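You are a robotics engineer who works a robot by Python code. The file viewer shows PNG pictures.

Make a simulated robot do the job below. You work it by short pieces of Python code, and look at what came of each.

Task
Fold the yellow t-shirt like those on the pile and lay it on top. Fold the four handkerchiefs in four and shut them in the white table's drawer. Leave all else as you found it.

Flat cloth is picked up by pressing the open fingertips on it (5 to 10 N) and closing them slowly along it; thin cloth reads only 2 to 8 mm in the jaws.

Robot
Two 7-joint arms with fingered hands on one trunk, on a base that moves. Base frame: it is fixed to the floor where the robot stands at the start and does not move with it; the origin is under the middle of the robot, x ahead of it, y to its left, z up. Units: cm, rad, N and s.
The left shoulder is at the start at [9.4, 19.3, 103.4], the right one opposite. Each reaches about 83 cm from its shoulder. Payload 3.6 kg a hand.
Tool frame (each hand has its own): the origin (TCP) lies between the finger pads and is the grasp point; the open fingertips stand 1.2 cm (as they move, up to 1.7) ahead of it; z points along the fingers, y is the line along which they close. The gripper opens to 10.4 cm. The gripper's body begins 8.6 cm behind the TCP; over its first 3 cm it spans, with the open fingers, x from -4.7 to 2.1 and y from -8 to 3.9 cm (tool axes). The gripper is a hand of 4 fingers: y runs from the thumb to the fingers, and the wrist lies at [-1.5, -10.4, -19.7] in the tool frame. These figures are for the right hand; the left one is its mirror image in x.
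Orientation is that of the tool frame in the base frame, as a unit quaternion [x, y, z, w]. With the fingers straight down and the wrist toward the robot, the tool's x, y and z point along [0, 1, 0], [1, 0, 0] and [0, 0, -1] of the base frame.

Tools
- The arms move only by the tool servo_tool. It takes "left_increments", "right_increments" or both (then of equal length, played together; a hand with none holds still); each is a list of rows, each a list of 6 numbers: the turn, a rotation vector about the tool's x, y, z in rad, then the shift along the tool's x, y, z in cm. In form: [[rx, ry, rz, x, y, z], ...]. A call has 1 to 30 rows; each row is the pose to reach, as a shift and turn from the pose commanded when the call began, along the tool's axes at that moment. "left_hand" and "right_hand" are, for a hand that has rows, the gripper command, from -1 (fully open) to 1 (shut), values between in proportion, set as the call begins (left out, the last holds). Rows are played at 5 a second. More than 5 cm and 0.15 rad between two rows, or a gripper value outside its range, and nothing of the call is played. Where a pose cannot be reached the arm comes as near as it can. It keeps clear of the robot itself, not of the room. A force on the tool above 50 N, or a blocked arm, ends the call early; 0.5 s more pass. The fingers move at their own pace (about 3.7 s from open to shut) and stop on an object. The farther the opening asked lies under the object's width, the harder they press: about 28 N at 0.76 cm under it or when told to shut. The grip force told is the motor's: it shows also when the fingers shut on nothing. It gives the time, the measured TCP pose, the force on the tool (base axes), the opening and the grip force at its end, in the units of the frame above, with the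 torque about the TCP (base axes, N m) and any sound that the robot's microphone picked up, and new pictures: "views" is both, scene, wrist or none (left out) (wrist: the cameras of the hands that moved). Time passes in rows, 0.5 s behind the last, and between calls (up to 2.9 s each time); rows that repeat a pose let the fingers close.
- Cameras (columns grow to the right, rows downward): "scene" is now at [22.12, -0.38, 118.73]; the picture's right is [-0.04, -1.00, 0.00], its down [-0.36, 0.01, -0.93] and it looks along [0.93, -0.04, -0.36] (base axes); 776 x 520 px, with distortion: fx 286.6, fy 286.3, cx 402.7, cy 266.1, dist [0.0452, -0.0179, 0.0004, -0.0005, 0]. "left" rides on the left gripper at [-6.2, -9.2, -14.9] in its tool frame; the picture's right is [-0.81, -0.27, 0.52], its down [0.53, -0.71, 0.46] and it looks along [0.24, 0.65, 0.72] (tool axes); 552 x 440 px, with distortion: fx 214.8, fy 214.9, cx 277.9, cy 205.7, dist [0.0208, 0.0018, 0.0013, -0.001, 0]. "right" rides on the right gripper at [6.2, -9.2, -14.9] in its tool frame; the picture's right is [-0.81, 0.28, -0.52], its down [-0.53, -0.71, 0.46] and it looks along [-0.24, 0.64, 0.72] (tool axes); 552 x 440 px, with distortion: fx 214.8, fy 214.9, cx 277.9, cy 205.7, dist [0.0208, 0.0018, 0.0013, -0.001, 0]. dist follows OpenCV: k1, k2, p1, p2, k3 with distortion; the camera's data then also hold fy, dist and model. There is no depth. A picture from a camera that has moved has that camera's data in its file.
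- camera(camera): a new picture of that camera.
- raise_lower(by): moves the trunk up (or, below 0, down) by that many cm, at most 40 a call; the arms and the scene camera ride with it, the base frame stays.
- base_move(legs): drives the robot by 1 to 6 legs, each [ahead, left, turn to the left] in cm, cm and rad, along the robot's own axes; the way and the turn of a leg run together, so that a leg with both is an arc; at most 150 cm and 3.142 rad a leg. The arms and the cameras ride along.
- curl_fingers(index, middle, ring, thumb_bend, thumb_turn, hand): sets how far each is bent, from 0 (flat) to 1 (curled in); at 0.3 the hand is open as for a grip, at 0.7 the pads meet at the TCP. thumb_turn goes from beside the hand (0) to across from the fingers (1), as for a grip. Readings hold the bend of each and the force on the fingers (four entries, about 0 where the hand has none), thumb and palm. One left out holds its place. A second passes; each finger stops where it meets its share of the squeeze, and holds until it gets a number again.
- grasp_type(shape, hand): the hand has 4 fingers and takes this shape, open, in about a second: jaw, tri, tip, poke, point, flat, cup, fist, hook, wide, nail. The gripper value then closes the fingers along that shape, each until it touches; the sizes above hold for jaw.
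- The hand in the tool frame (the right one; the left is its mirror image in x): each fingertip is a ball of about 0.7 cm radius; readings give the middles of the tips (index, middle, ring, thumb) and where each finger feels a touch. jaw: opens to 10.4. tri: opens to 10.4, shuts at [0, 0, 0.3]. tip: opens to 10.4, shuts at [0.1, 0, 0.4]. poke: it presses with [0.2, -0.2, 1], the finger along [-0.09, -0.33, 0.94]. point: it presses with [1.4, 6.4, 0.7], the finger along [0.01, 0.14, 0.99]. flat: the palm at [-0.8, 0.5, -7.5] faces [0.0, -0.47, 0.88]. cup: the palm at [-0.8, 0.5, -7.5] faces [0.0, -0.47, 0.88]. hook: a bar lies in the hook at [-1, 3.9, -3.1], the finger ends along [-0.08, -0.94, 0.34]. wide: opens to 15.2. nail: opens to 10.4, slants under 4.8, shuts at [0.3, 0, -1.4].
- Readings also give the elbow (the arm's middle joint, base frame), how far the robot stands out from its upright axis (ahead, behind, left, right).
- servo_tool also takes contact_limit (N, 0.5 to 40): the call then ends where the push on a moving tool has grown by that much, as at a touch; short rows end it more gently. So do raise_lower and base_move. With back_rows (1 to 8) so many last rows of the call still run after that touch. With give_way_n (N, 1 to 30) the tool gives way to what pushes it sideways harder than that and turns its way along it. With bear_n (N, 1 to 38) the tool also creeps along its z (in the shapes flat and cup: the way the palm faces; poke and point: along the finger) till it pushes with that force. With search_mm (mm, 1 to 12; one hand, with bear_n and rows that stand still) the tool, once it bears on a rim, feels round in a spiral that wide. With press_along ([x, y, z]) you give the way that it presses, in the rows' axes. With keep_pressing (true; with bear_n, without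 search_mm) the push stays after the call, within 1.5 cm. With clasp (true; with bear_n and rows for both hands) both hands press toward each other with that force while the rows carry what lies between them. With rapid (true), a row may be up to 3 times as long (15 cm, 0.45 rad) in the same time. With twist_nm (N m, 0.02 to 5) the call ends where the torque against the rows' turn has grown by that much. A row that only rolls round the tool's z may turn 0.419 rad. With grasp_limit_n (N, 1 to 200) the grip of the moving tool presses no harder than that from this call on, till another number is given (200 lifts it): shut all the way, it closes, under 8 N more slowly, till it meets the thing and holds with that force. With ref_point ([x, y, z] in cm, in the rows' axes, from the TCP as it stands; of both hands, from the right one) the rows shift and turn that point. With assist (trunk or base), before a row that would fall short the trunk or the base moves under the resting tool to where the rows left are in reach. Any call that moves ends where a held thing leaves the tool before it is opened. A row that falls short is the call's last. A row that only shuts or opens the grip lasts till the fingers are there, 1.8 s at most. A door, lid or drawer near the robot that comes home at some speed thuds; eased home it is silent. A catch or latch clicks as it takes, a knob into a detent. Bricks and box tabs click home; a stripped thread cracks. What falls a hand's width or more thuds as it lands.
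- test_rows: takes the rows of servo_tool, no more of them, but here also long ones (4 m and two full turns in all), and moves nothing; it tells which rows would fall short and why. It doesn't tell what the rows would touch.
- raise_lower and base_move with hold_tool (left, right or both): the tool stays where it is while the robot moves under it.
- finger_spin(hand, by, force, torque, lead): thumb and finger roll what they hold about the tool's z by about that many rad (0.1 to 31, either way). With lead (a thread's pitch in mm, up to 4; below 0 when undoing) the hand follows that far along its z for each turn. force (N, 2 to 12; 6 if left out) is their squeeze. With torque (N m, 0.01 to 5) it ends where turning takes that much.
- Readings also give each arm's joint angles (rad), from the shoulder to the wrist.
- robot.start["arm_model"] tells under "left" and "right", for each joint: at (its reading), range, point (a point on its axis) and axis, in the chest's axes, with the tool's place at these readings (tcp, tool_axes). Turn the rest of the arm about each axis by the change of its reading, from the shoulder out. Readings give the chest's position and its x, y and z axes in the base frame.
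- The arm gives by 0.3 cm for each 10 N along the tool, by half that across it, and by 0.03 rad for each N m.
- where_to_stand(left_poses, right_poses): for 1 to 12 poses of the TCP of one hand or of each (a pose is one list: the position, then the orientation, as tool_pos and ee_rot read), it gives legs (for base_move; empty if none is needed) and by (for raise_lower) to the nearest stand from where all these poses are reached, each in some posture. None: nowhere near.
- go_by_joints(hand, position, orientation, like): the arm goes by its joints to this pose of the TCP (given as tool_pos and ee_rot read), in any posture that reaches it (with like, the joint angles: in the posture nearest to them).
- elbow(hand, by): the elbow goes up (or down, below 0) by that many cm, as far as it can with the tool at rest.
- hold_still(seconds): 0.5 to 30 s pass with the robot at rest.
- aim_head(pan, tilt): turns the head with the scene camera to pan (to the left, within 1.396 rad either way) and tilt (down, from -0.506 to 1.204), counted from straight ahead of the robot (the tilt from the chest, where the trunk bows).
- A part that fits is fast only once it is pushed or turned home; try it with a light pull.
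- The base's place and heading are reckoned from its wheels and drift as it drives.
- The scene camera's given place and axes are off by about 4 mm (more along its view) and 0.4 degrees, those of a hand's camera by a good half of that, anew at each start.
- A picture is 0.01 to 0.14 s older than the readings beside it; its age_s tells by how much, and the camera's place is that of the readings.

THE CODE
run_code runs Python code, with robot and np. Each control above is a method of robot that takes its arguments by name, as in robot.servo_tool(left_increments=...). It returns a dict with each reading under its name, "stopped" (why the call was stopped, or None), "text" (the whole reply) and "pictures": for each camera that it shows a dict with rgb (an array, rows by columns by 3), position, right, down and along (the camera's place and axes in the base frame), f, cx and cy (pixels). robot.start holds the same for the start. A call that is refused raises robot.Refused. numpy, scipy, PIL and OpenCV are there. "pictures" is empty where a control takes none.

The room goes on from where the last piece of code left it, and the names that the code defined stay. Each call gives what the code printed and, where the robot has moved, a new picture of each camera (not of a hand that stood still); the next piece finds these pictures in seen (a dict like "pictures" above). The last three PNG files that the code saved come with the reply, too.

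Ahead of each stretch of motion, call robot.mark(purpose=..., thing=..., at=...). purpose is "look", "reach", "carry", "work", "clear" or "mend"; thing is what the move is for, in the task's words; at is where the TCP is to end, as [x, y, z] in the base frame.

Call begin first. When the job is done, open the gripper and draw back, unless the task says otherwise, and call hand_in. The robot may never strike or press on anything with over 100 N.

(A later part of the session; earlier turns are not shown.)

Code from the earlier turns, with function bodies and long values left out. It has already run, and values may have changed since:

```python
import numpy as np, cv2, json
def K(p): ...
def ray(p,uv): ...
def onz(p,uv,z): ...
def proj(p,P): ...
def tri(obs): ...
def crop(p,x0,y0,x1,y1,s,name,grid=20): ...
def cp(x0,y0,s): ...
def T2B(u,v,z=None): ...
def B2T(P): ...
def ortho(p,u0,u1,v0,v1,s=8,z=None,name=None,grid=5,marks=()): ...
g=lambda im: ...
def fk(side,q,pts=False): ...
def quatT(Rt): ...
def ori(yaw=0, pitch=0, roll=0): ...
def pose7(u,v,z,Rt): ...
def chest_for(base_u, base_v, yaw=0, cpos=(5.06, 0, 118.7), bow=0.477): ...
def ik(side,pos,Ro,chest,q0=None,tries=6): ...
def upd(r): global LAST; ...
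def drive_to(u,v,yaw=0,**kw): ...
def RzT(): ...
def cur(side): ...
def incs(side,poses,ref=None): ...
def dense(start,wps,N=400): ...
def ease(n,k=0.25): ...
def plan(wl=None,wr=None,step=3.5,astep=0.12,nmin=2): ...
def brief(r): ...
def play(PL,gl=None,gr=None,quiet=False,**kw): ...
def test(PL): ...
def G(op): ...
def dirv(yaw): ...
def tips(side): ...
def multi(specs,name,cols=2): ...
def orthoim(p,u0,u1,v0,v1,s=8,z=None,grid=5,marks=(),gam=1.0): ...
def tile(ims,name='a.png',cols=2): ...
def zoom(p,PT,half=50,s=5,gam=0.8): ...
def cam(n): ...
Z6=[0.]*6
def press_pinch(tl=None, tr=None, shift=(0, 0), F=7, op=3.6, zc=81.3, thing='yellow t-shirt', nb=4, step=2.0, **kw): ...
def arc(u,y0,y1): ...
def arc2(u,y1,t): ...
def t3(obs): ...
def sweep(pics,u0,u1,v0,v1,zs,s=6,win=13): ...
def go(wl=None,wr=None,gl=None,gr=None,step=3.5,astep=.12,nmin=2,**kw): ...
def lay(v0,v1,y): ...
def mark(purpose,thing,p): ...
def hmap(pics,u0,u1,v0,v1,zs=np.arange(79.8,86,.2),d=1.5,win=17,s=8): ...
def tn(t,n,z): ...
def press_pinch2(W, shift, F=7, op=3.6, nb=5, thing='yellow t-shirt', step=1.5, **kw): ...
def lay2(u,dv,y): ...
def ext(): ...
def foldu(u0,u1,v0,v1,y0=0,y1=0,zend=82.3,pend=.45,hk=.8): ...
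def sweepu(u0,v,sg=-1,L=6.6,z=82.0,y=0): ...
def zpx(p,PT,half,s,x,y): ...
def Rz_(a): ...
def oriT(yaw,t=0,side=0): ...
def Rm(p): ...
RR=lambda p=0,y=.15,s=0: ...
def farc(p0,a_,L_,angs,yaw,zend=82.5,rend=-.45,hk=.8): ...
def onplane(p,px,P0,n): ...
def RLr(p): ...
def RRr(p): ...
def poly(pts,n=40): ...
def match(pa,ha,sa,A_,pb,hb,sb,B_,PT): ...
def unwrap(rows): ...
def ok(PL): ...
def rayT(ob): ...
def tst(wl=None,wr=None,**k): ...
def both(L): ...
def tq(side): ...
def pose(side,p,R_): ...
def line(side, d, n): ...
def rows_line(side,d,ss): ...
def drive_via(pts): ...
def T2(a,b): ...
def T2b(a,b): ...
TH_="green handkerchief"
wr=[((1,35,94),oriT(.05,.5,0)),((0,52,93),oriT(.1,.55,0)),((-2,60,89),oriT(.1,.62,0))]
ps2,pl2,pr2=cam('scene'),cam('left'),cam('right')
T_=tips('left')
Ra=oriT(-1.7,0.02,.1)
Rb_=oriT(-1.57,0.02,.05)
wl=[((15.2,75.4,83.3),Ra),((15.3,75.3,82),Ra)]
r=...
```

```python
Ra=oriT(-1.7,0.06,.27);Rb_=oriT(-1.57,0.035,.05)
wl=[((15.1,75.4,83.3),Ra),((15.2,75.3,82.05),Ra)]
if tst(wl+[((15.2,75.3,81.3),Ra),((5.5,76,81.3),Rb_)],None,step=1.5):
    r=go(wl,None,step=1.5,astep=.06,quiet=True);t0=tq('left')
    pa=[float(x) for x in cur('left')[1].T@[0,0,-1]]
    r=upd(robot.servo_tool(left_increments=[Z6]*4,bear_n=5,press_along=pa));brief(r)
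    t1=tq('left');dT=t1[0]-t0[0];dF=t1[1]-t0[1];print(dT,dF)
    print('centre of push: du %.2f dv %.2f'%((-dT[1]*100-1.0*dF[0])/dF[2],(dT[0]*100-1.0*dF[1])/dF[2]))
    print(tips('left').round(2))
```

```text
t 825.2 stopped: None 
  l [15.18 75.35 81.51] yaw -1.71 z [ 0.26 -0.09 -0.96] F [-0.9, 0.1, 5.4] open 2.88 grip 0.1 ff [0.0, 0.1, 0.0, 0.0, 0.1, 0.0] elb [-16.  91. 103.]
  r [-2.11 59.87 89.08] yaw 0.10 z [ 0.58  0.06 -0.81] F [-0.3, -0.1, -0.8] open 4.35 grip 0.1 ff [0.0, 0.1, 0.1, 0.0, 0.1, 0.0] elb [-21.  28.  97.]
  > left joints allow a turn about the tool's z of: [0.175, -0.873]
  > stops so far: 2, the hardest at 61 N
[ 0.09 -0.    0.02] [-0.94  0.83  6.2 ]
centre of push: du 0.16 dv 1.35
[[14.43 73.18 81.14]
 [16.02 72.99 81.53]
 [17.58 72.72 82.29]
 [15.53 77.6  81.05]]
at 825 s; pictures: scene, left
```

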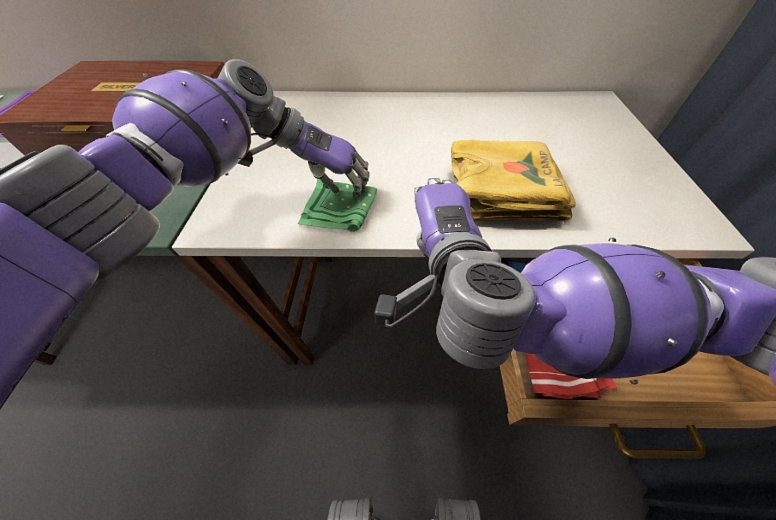

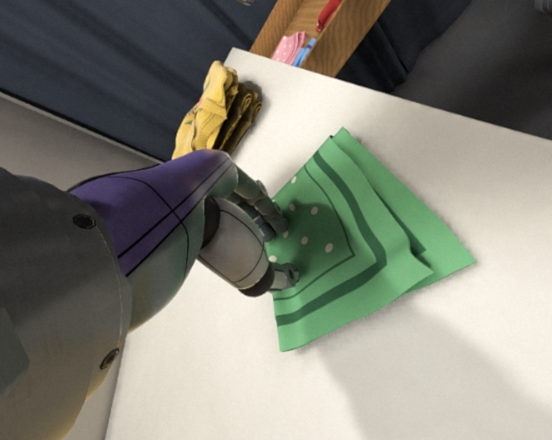

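```python
p0=cur('left')[0]
PL=plan([(p0+[-1.5,.1,0],oriT(-1.69,.043,.245)),((5.5,76,p0[2]-.05),oriT(-1.57,.015,.06))],None,step=1.1,astep=.04)
mark("carry",TH_,(5.5,76,81.5))
r=upd(robot.servo_tool(left_increments=incs('left',PL['left']),bear_n=5,press_along=pa,keep_pressing=True));brief(r)
ps2,pl2,pr2=cam('scene'),cam('left'),cam('right')
PG=(0,76.5,80)
tile([zoom(ps2,PG,50,6),zoom(pl2,PG,100,3),zoom(pr2,PG,75,4)],'b.png',3)
tile([orthoim(p,-10,15,64,88,24,z=80.5) for p in(ps2,pl2,pr2)],'c.png',3)
```

```text
t 827.9 stopped: None 
  l [ 5.55 75.93 81.48] yaw -1.57 z [ 0.06 -0.01 -1.  ] F [1.5, -0.2, 2.5] open 3.03 grip 0.0 ff [0.1, 0.0, 0.0, 0.1, 0.0, 0.0] elb [-20.  99. 102.]
  r [-2.07 59.87 89.06] yaw 0.10 z [ 0.58  0.06 -0.81] F [-0.3, -0.2, -0.8] open 4.35 grip 0.1 ff [0.1, 0.1, 0.0, 0.0, 0.0, 0.0] elb [-21.  28.  97.]
  > left joints allow a turn about the tool's z of: [1.92, -3.84]
  > stops so far: 2, the hardest at 61 N
at 828 s; pictures: scene, left, b.png, c.png
```

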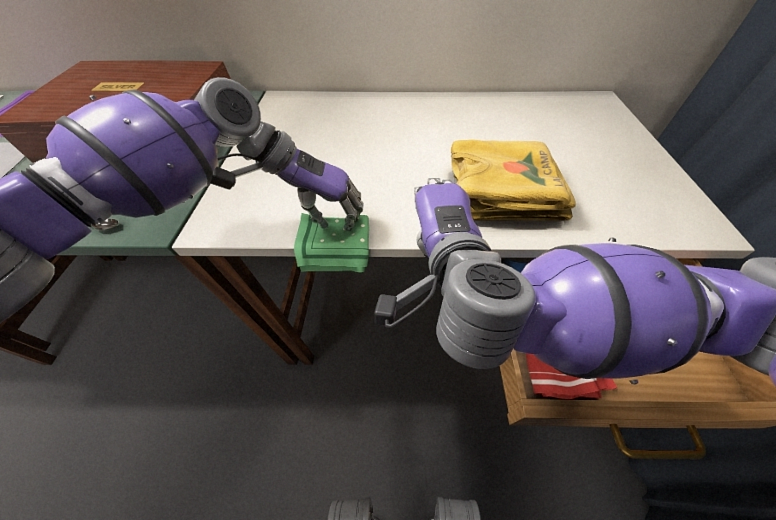

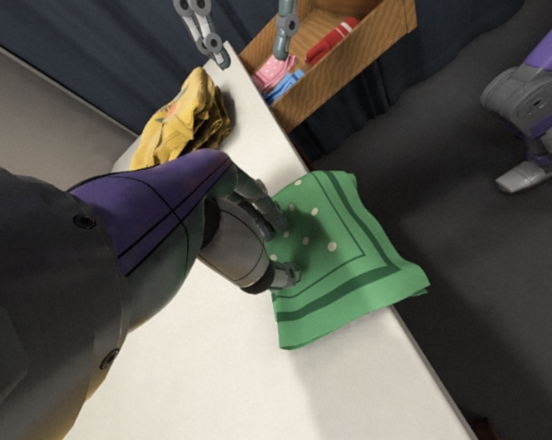

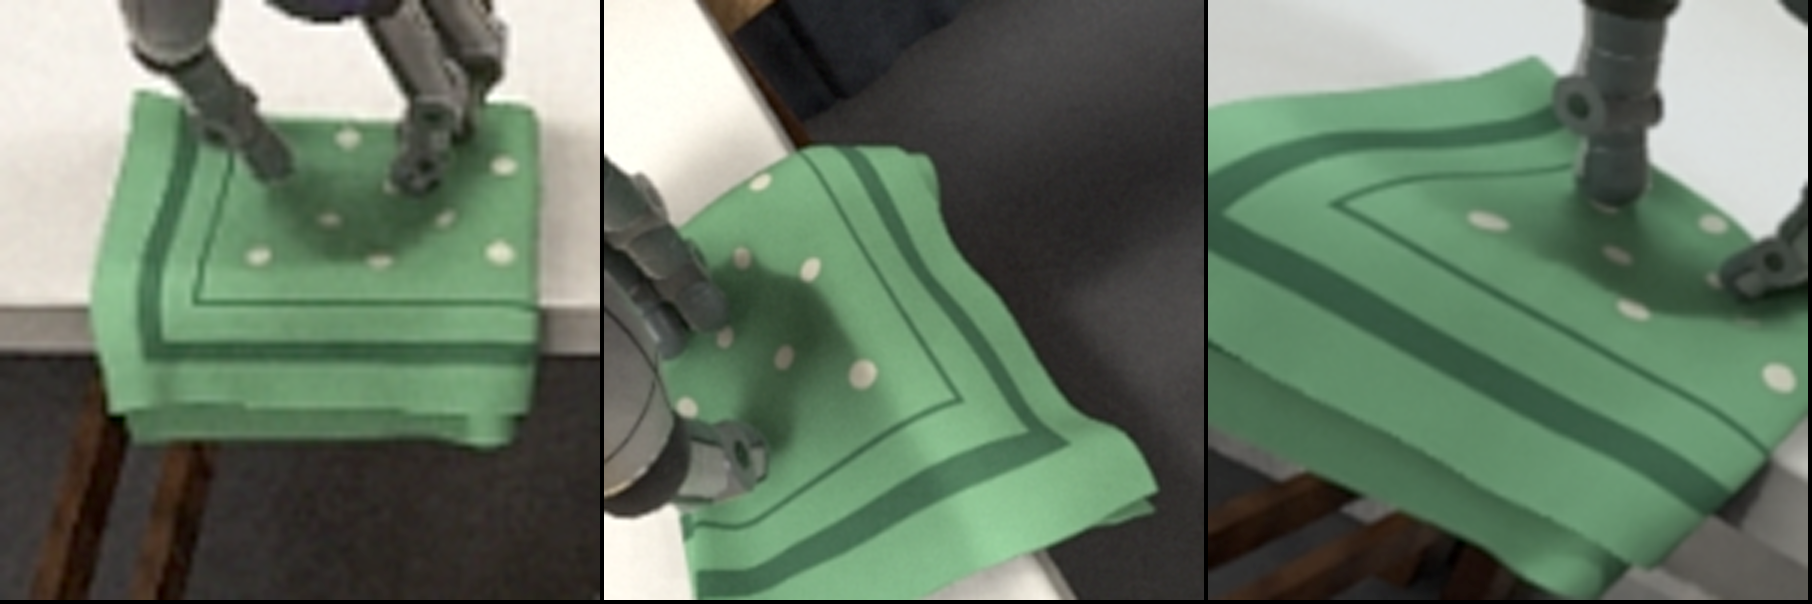

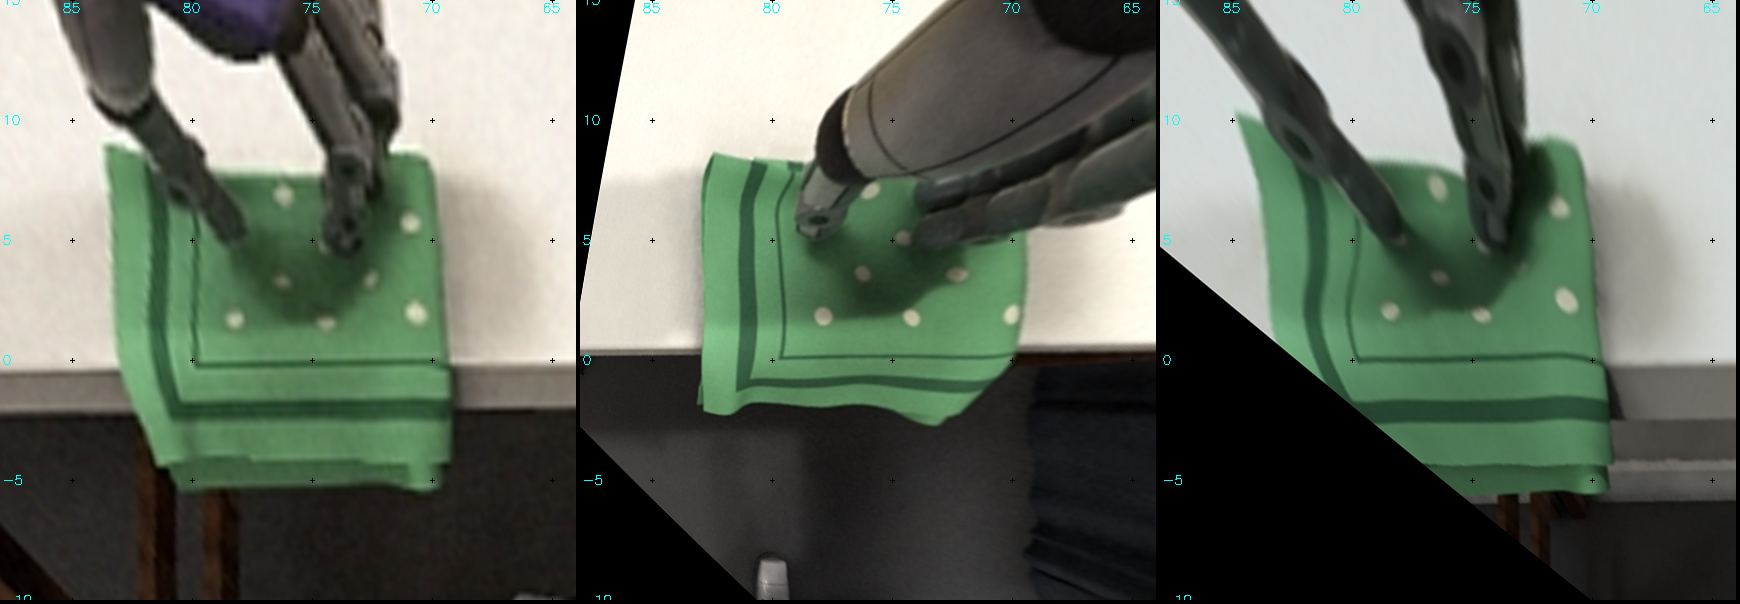

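```python
S=lambda x,y:zpx(ps2,PG,50,6,x,y);L=lambda x,y:zpx(pl2,PG,100,3,x-604,y);Rq=lambda x,y:zpx(pr2,PG,75,4,x-1208,y)
print('top L corner',t3([S(110,413),L(1158,490)]))
print('inner L corner',t3([S(133,443),L(1155,512)]))
print('band corner',t3([S(142,357),L(1068,443),Rq(1197,218)]))
print('thin corner',t3([S(196,302),L(960,400),Rq(1335,205)]))
print('inner R',t3([S(512,443),L(932,165),Rq(1603,595)]))
print('top R',t3([S(526,413),Rq(1645,568)]))
tile([zoom(pr2,(-1,73,78),110,4,.6),zoom(pl2,(-1,80,79),55,8,.7)],'b.png',2)
print(B2T(pl2['position']),B2T(pr2['position']))
```

```text
top L corner (array([-2.37, 82.55, 77.77]), [0.21, 0.21])
inner L corner (array([-2.08, 82.54, 75.64]), [0.17, 0.17])
band corner (array([-1.27, 81.21, 79.42]), [0.36, 0.04, 0.36])
thin corner (array([-0.02, 79.73, 80.46]), [0.16, 0.14, 0.02])
inner R (array([-2.74, 70.38, 76.98]), [0.24, 0.41, 0.49])
top R (array([-3.95, 69.33, 80.07]), [0.02, 0.02])
[-1.45 85.47 95.81] [-18.78  64.38  95.85]
at 828 s; pictures: b.png
```

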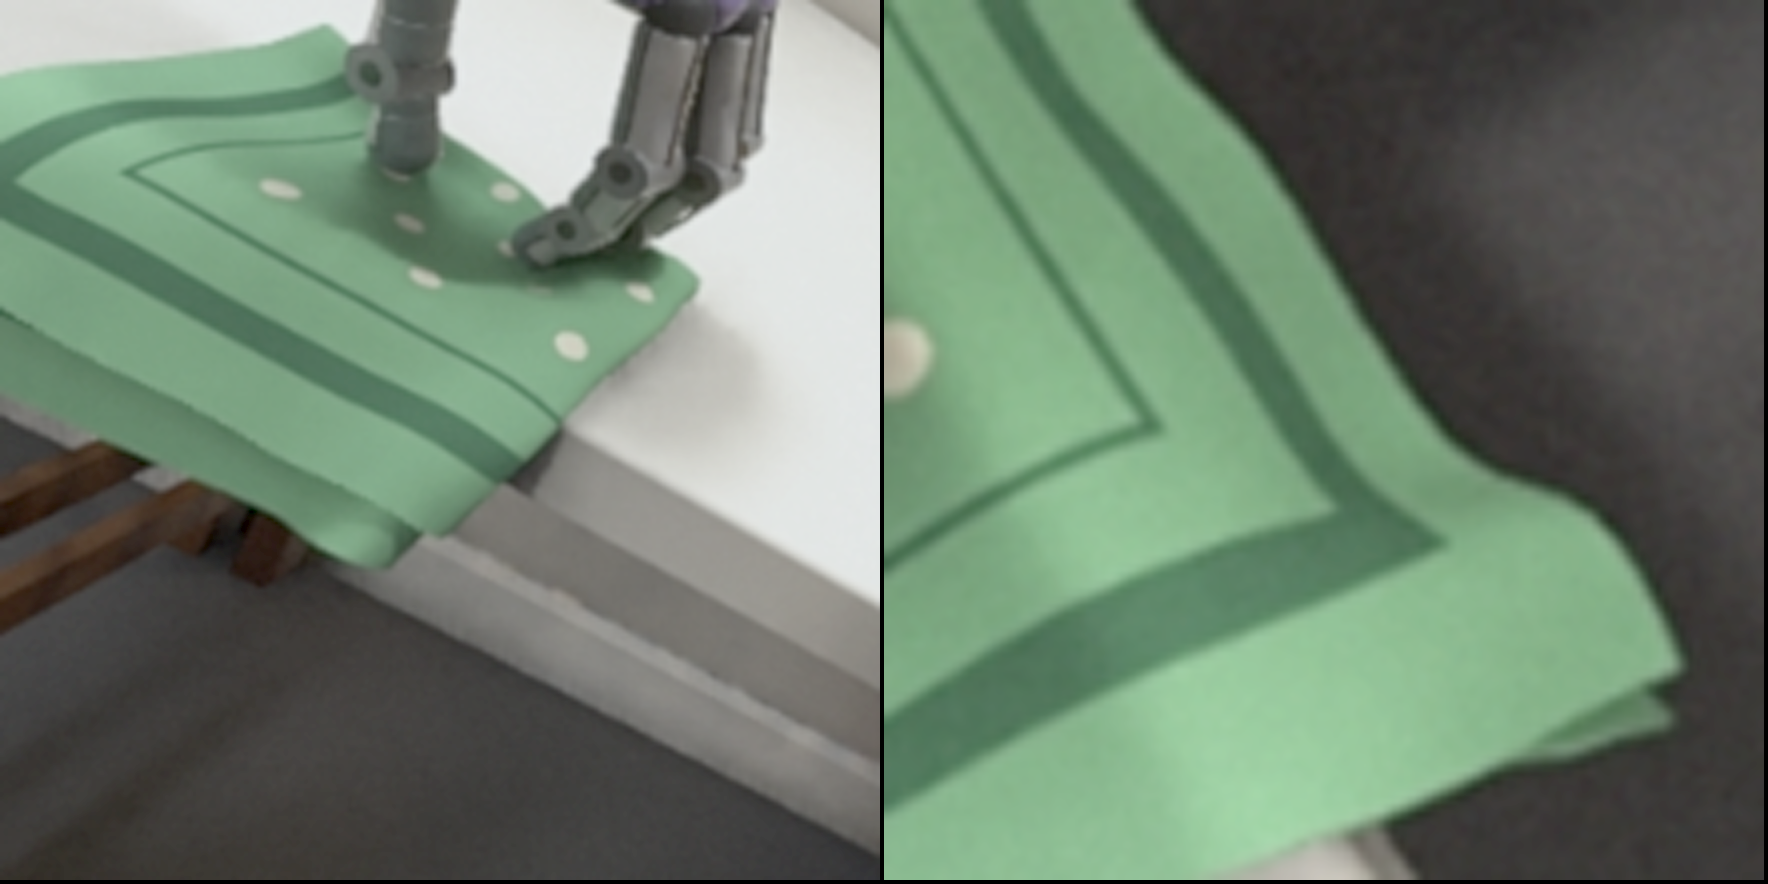

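```python
Rr=oriT(0,1.25,0)
wr=[((-5,68,86),oriT(.05,.9,0)),((-7,74.5,80.5),oriT(0,1.18,0)),((-5.5,75.6,78.4),Rr)]
more=[((.2,75.6,78.3),Rr),((-1.3,75.6,80.15),Rr)]
if tst(None,wr+more,step=1.5):
    mark("reach",TH_,(-1.3,75.6,80.15))
    r=go(None,wr,gr=G(6.5),step=2,astep=.09)
    print(tips('right').round(1))
    ps2,pl2,pr2=cam('scene'),cam('left'),cam('right')
    tile([zoom(pr2,(-1,76,78),110,4,.6),zoom(pl2,(-1,77,79),88,5,.7)],'b.png',2)
```

```text
t 831.8 stopped: None 
  l [ 5.5  75.9  81.41] yaw -1.57 z [ 0.06 -0.02 -1.  ] F [0.2, -1.8, 5.7] open 2.19 grip 0.8 ff [0.0, 0.0, 0.0, 0.0, 0.1, 0.0] elb [-20.  99. 102.]
  r [-5.55 75.65 78.49] yaw -0.02 z [ 0.95 -0.   -0.31] F [-0.2, -0.3, -0.8] open 6.39 grip 0.1 ff [0.1, 0.0, 0.1, 0.0, 0.0, 0.0] elb [-29.  47.  84.]
  > right joints allow a turn about the tool's z of: [1.047, -4.014]
  > stops so far: 2, the hardest at 61 N
[[-3.9 76.2 82.2]
 [-3.9 74.5 82. ]
 [-4.3 72.7 82.3]
 [-6.5 75.7 74.6]]
at 832 s; pictures: scene, right, left, b.png
```

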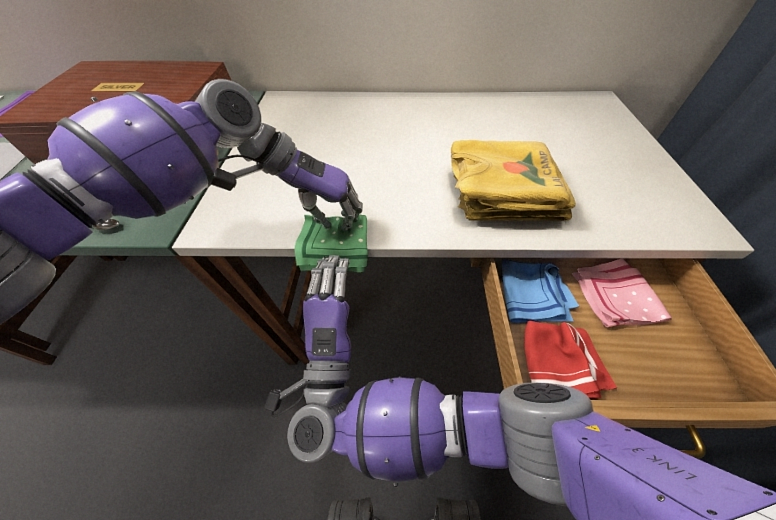

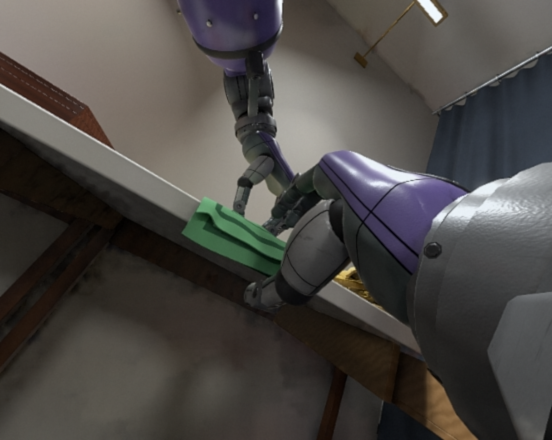

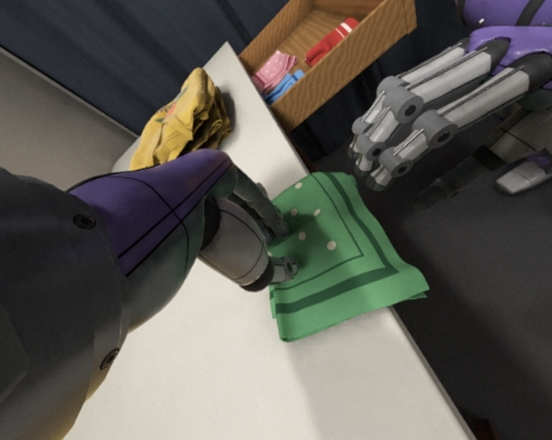

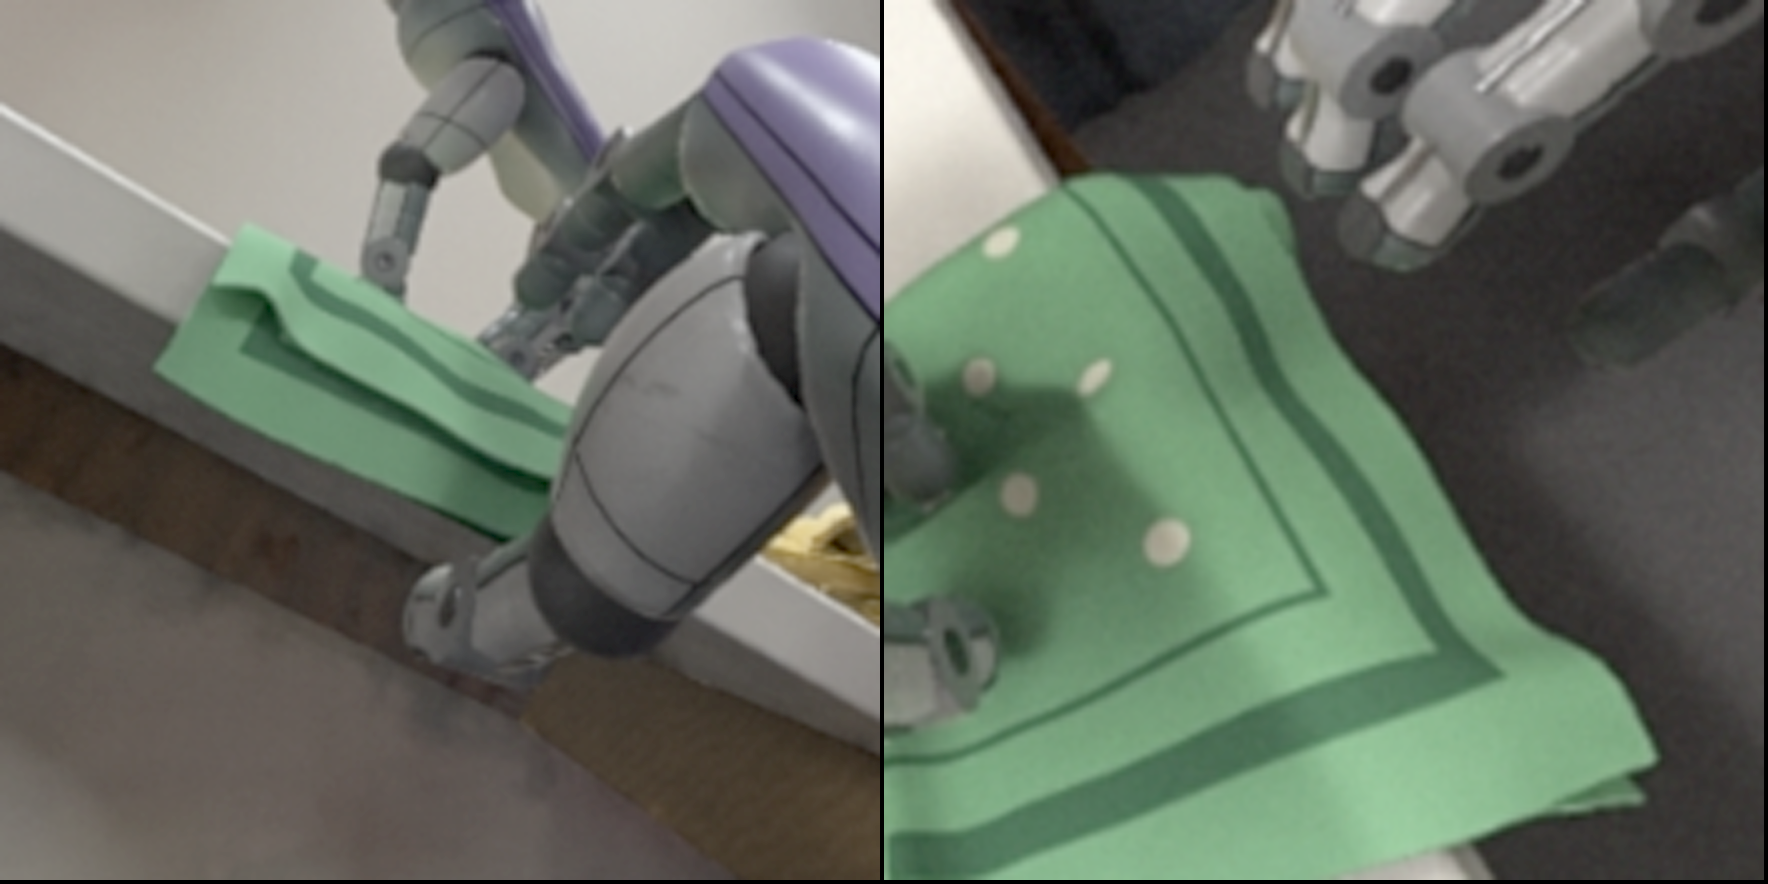

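```python
mark("reach",TH_,(-1.3,75.6,80.15))
r=upd(robot.elbow(hand='right',by=11));brief(r)
r=go(None,[((.1,75.6,78.3),Rr)],step=1.3);print(tips('right').round(1))
pl3=cam('left');pr3=cam('right')
if not r['stopped']:
    key=np.array([[0,.1,78.3],[.35,-1.2,79.2],[.7,-1.5,79.9],[1,-1.3,80.15]])
    PL={'right':[(np.array([np.interp(t,key[:,0],key[:,1]),75.6,np.interp(t,key[:,0],key[:,2])]),Rr) for t in np.minimum(1,np.arange(1,14)/11.5)]}
    mark("work",TH_,(-1.3,75.6,80.15))
    r=play(PL,None,1);print(tips('right').round(1))
    ps2,pl2,pr2=cam('scene'),cam('left'),cam('right')
    tile([zoom(pr3,(-1,76,78),75,4,.6),zoom(pr2,(-1,76,79),75,4,.6),zoom(pl2,(-1,77,80),100,3,.7)],'b.png',3)
```

```text
t 833.1 stopped: None 
  l [ 5.51 75.9  81.41] yaw -1.57 z [ 0.06 -0.02 -1.  ] F [0.0, -1.1, 4.5] open 2.13 grip 0.5 ff [0.0, 0.0, 0.1, 0.1, 0.0, 0.1] elb [-20.  99. 102.]
  r [-5.51 75.67 78.42] yaw -0.02 z [ 0.95  0.   -0.31] F [-0.3, -0.5, -1.0] open 6.39 grip 0.1 ff [0.0, 0.0, 0.1, 0.1, 0.0, 0.0] elb [-22.  50.  90.]
  > right hand out of reach, approached as far as the arm can: row 1
  > stops so far: 2, the hardest at 61 N
t 834.8 stopped: None 
  l [ 5.49 75.89 81.4 ] yaw -1.57 z [ 0.06 -0.02 -1.  ] F [0.9, -1.5, 5.1] open 2.13 grip 0.5 ff [0.0, 0.0, 0.0, 0.1, 0.1, 0.1] elb [-20.  99. 102.]
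  r [ 0.06 75.54 78.32] yaw 0.01 z [ 0.95 -0.01 -0.31] F [-0.5, -0.2, -1.0] open 6.39 grip 0.0 ff [0.0, 0.0, 0.0, 0.1, 0.1, 0.0] elb [-22.  49.  89.]
  > right joints allow a turn about the tool's z of: [1.047, -2.443]
  > stops so far: 2, the hardest at 61 N
[[ 1.8 76.1 82. ]
 [ 1.7 74.4 81.8]
 [ 1.3 72.7 82.1]
 [-0.9 75.6 74.5]]
t 838.0 stopped: None 
  l [ 5.47 75.86 81.4 ] yaw -1.57 z [ 0.06 -0.02 -1.  ] F [0.6, -1.2, 5.6] open 2.1 grip 0.6 ff [0.0, 0.1, 0.1, 0.0, 0.1, 0.1] elb [-20.  99. 102.]
  r [-1.41 75.65 80.38] yaw -0.01 z [ 0.95  0.   -0.31] F [-2.7, -0.7, 4.7] open 0.0 grip 28.6 ff [0.0, 0.0, 0.0, 0.0, 0.1, 0.1] elb [-25.  47.  86.]
  > right joints allow a turn about the tool's z of: [1.396, -2.967]
  > stops so far: 2, the hardest at 61 N
[[-0.8 76.2 80.9]
 [-0.8 74.4 80.8]
 [-1.4 72.9 80.4]
 [-1.5 75.6 79.4]]
at 838 s; pictures: scene, right, b.png
```

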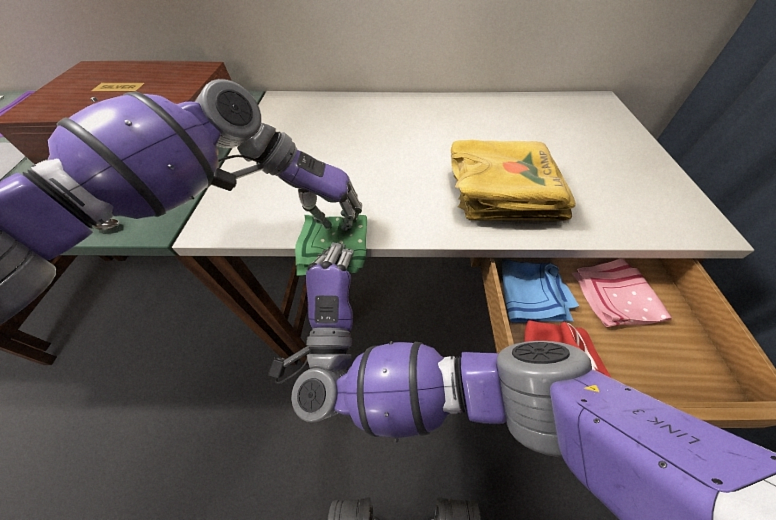

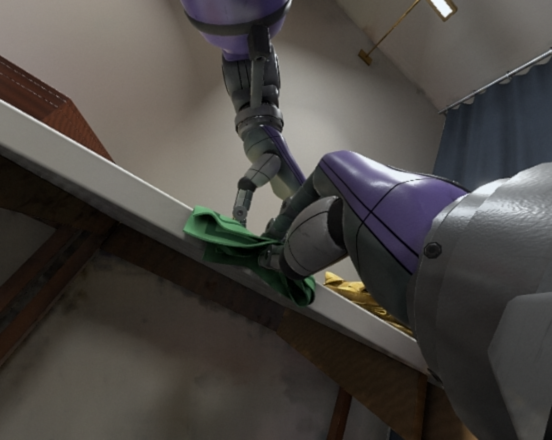

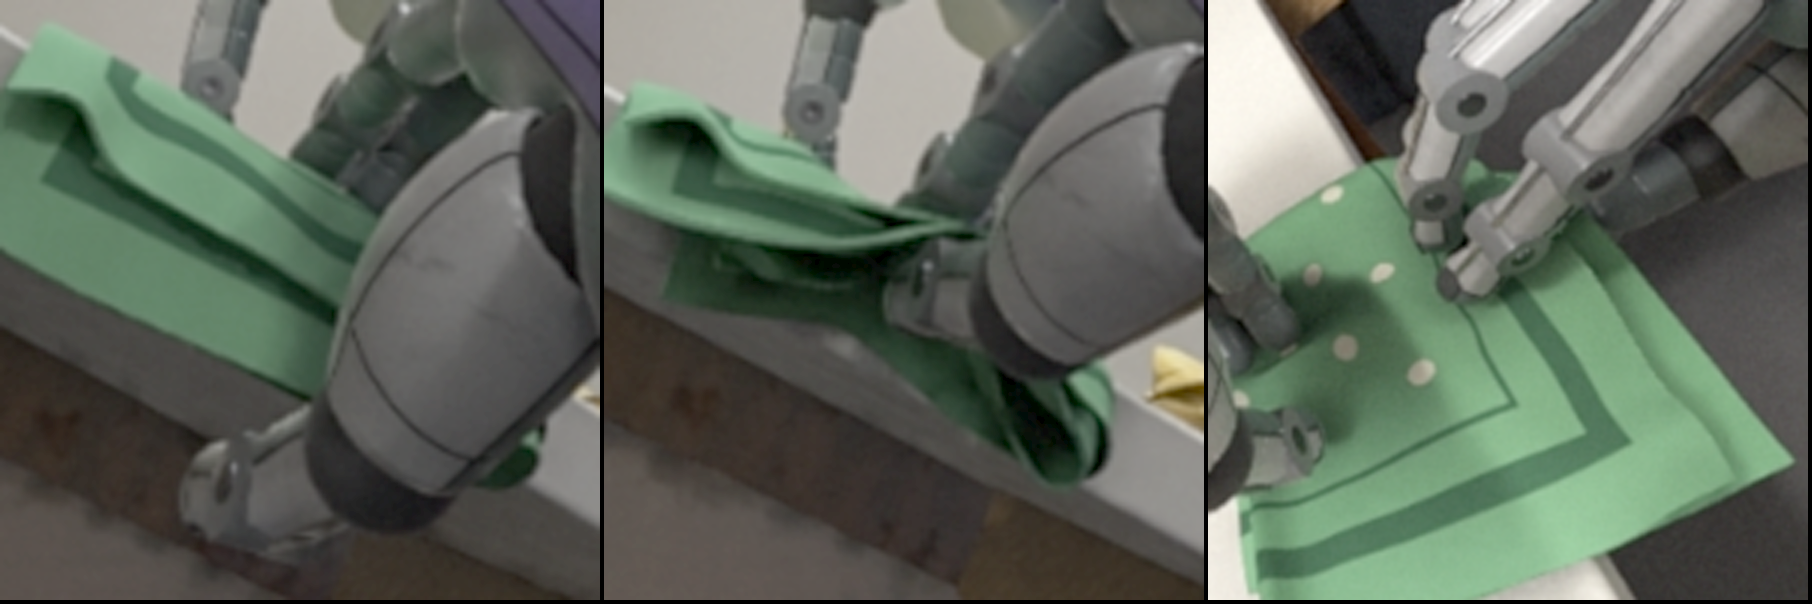

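```python
pr2=cam('right')
tile([zoom(pr2,(-1,77,79),70,12,.45)[300:1400]],'b.png',1)
```

```text
at 838 s; pictures: b.png
```

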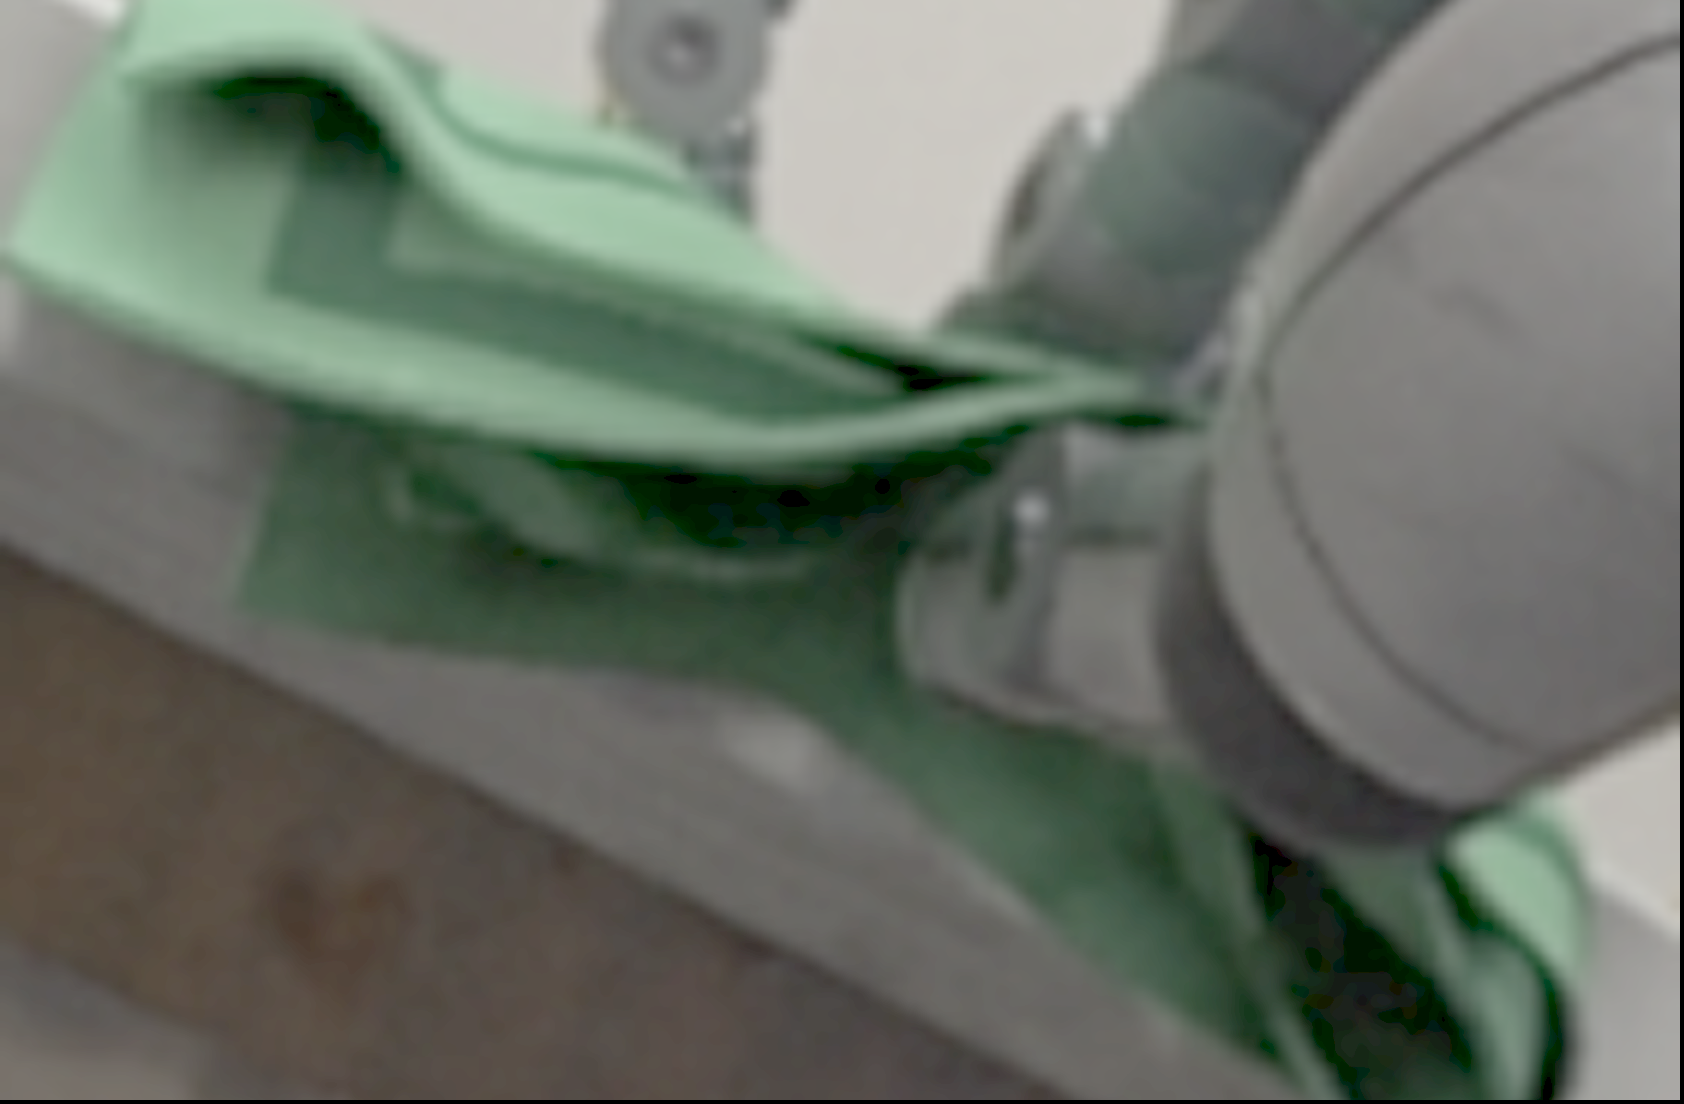

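```python
MEND=True
mark("clear",TH_,(-8,75.6,80.5))
r=upd(robot.servo_tool(right_increments=[Z6],right_hand=G(3.5)))
r=go(None,[((-4,75.6,79.9),Rr),((-8.5,75.6,80.8),oriT(0,1.2,0))],step=1.6);
p0,R0=cur('left')
mark("work",TH_,(10.7,75.9,81.4))
pa=[float(x) for x in R0.T@[0,0,-1]]
r=upd(robot.servo_tool(left_increments=line('left',[5.2,0,0],8),bear_n=4,press_along=pa));brief(r)
ps2,pl2,pr2=cam('scene'),cam('left'),cam('right')
PG=(6,76.5,80)
tile([zoom(ps2,PG,50,6),zoom(pl2,PG,100,3),zoom(pr2,PG,75,4,.6)],'b.png',3)
tile([orthoim(p,-6,19,64,88,24,z=80.5) for p in(ps2,pl2)],'c.png',2)
```

```text
t 842.2 stopped: None 
  l [ 5.48 75.86 81.4 ] yaw -1.57 z [ 0.06 -0.02 -1.  ] F [0.3, -1.4, 4.6] open 2.1 grip 1.0 ff [0.1, 0.0, 0.0, 0.0, 0.0, 0.0] elb [-20.  99. 102.]
  r [-8.32 75.63 80.45] yaw 0.02 z [ 0.93  0.   -0.37] F [-0.4, -0.3, -0.9] open 3.45 grip 0.0 ff [0.0, 0.1, 0.0, 0.0, 0.0, 0.0] elb [-29.  46.  84.]
  > right joints allow a turn about the tool's z of: [1.047, -3.491]
  > stops so far: 2, the hardest at 61 N
t 844.3 stopped: None 
  l [10.57 75.92 81.4 ] yaw -1.57 z [ 0.06 -0.02 -1.  ] F [-1.3, -0.7, 4.8] open 2.07 grip 1.2 ff [0.0, 0.0, 0.0, 0.0, 0.0, 0.0] elb [-17.  94. 103.]
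  r [-8.33 75.63 80.46] yaw 0.02 z [ 0.93  0.   -0.37] F [-0.3, -0.4, -1.0] open 3.45 grip 0.0 ff [0.0, 0.1, 0.0, 0.0, 0.1, 0.0] elb [-29.  46.  84.]
  > left joints allow a turn about the tool's z of: [0.349, -3.665]
  > stops so far: 2, the hardest at 61 N
at 844 s; pictures: scene, right, left, b.png, c.png
```

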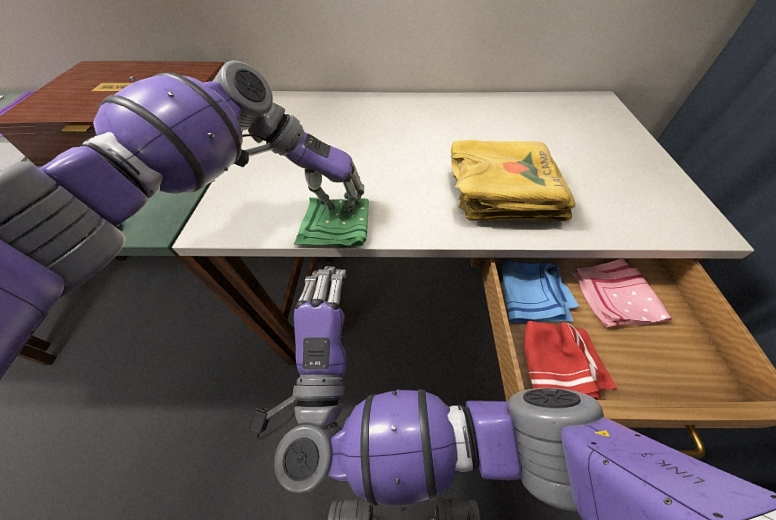

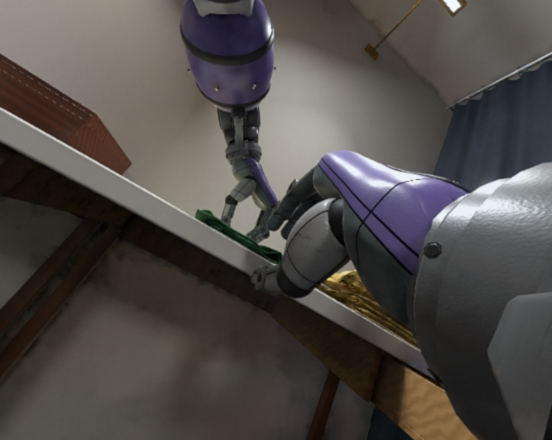

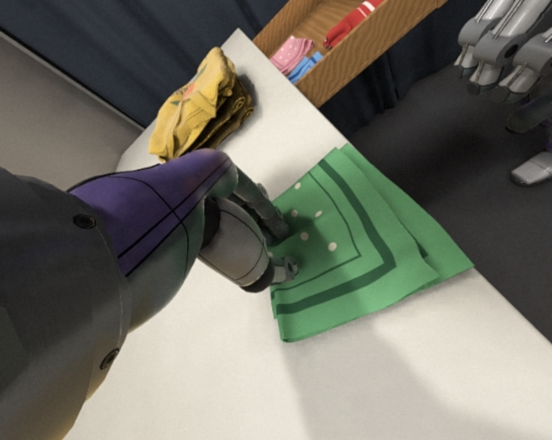

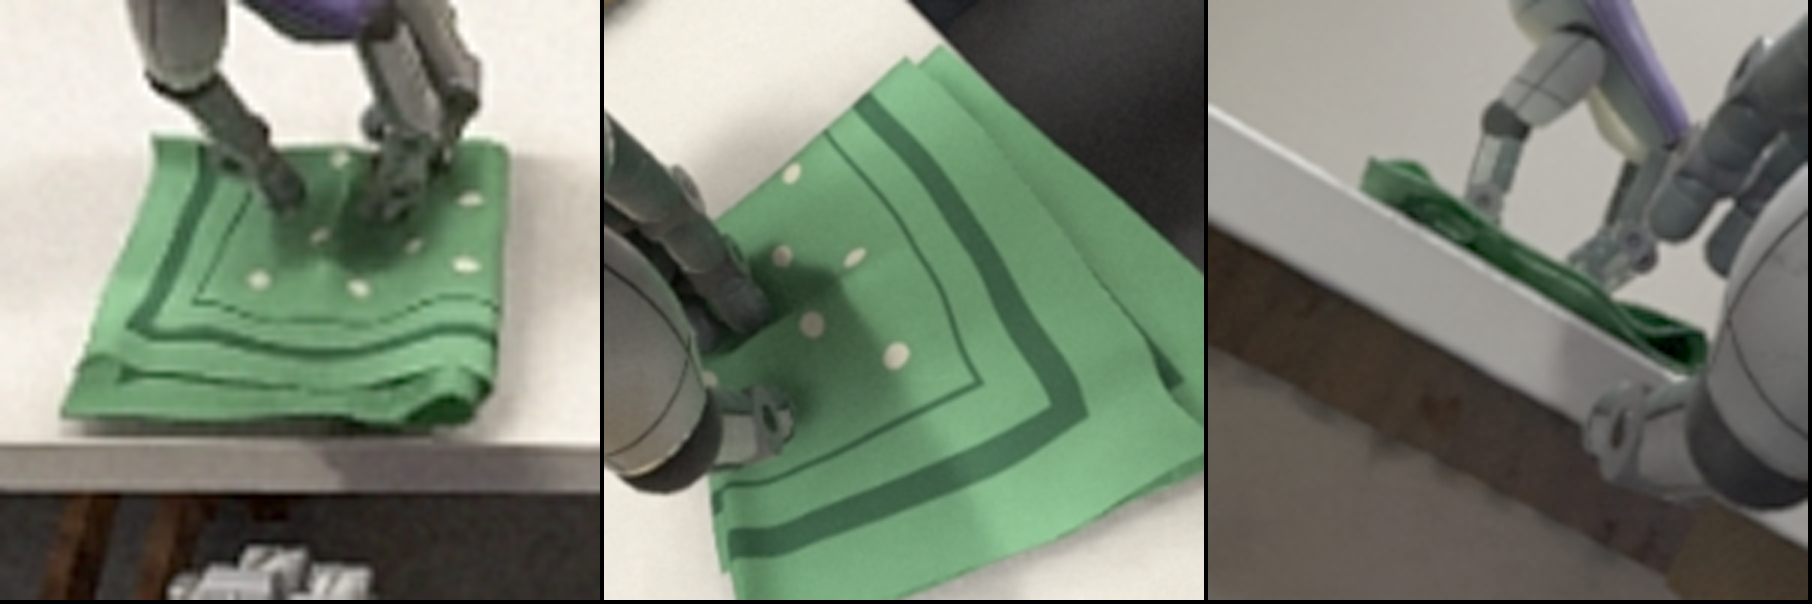

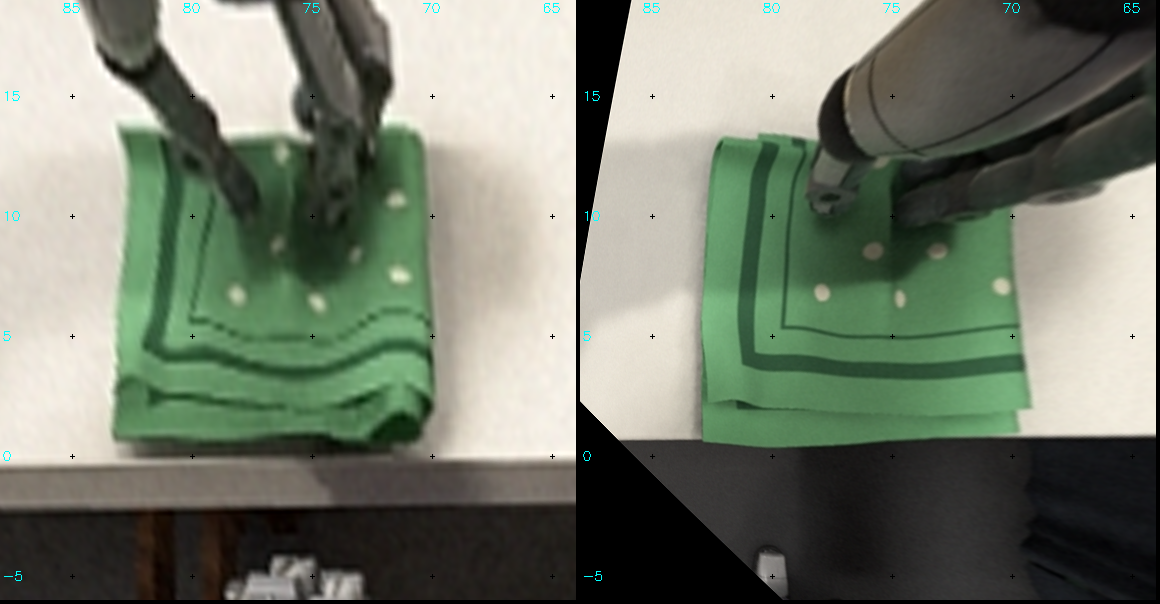

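```python
Ra=oriT(0,.015,.06)
wl=[((10.4,76,84),oriT(-1.45,.015,.06)),((8,77.8,84.8),oriT(-.5,.015,.06)),((6.9,78.3,83.6),Ra),((6.9,78.3,81.95),Ra)]
wr=[((-8.5,76.5,83),oriT(0,.95,0))]
nxt=[((7,78,81.4),oriT(-.5,.015,.06)),((6.5,77.5,81.4),oriT(-1.05,.015,.06)),((5,77,81.4),oriT(-1.57,.015,.06))]
if tst(wl+nxt,wr,step=1.5):
    mark("reach",TH_,(6.9,78.3,81.4))
    r=go(wl,wr,gl=G(3),step=1.5,astep=.13,quiet=True);t0=tq('left')
    pa=[float(x) for x in cur('left')[1].T@[0,0,-1]]
    r=upd(robot.servo_tool(left_increments=[Z6]*4,bear_n=5,press_along=pa));brief(r)
    t1=tq('left');dT=t1[0]-t0[0];dF=t1[1]-t0[1];print(dT,dF)
    print('centre of push: du %.2f dv %.2f'%((-dT[1]*100-1.0*dF[0])/dF[2],(dT[0]*100-1.0*dF[1])/dF[2]))
    print(tips('left').round(2))
```

```text
t 849.5 stopped: None 
  l [ 6.99 78.32 81.47] yaw -0.00 z [ 0.02  0.05 -1.  ] F [-0.7, -0.4, 6.2] open 2.79 grip 0.1 ff [0.0, 0.0, 0.1, 0.0, 0.1, 0.0] elb [-22. 101. 102.]
  r [-8.53 76.46 82.94] yaw -0.00 z [ 0.81 -0.   -0.58] F [-0.3, -0.3, -1.0] open 3.45 grip 0.1 ff [0.0, 0.1, 0.1, 0.0, 0.0, 0.1] elb [-29.  46.  84.]
  > left joints allow a turn about the tool's z of: [2.269, -2.443]
  > stops so far: 2, the hardest at 61 N
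[-0.01  0.12  0.  ] [-1.03  0.44  6.9 ]
centre of push: du -1.53 dv -0.27
[[ 9.18 77.7  81.08]
 [ 9.22 79.44 81.21]
 [ 9.18 81.1  81.7 ]
 [ 4.75 78.38 81.09]]
at 850 s; pictures: scene, right, left
```

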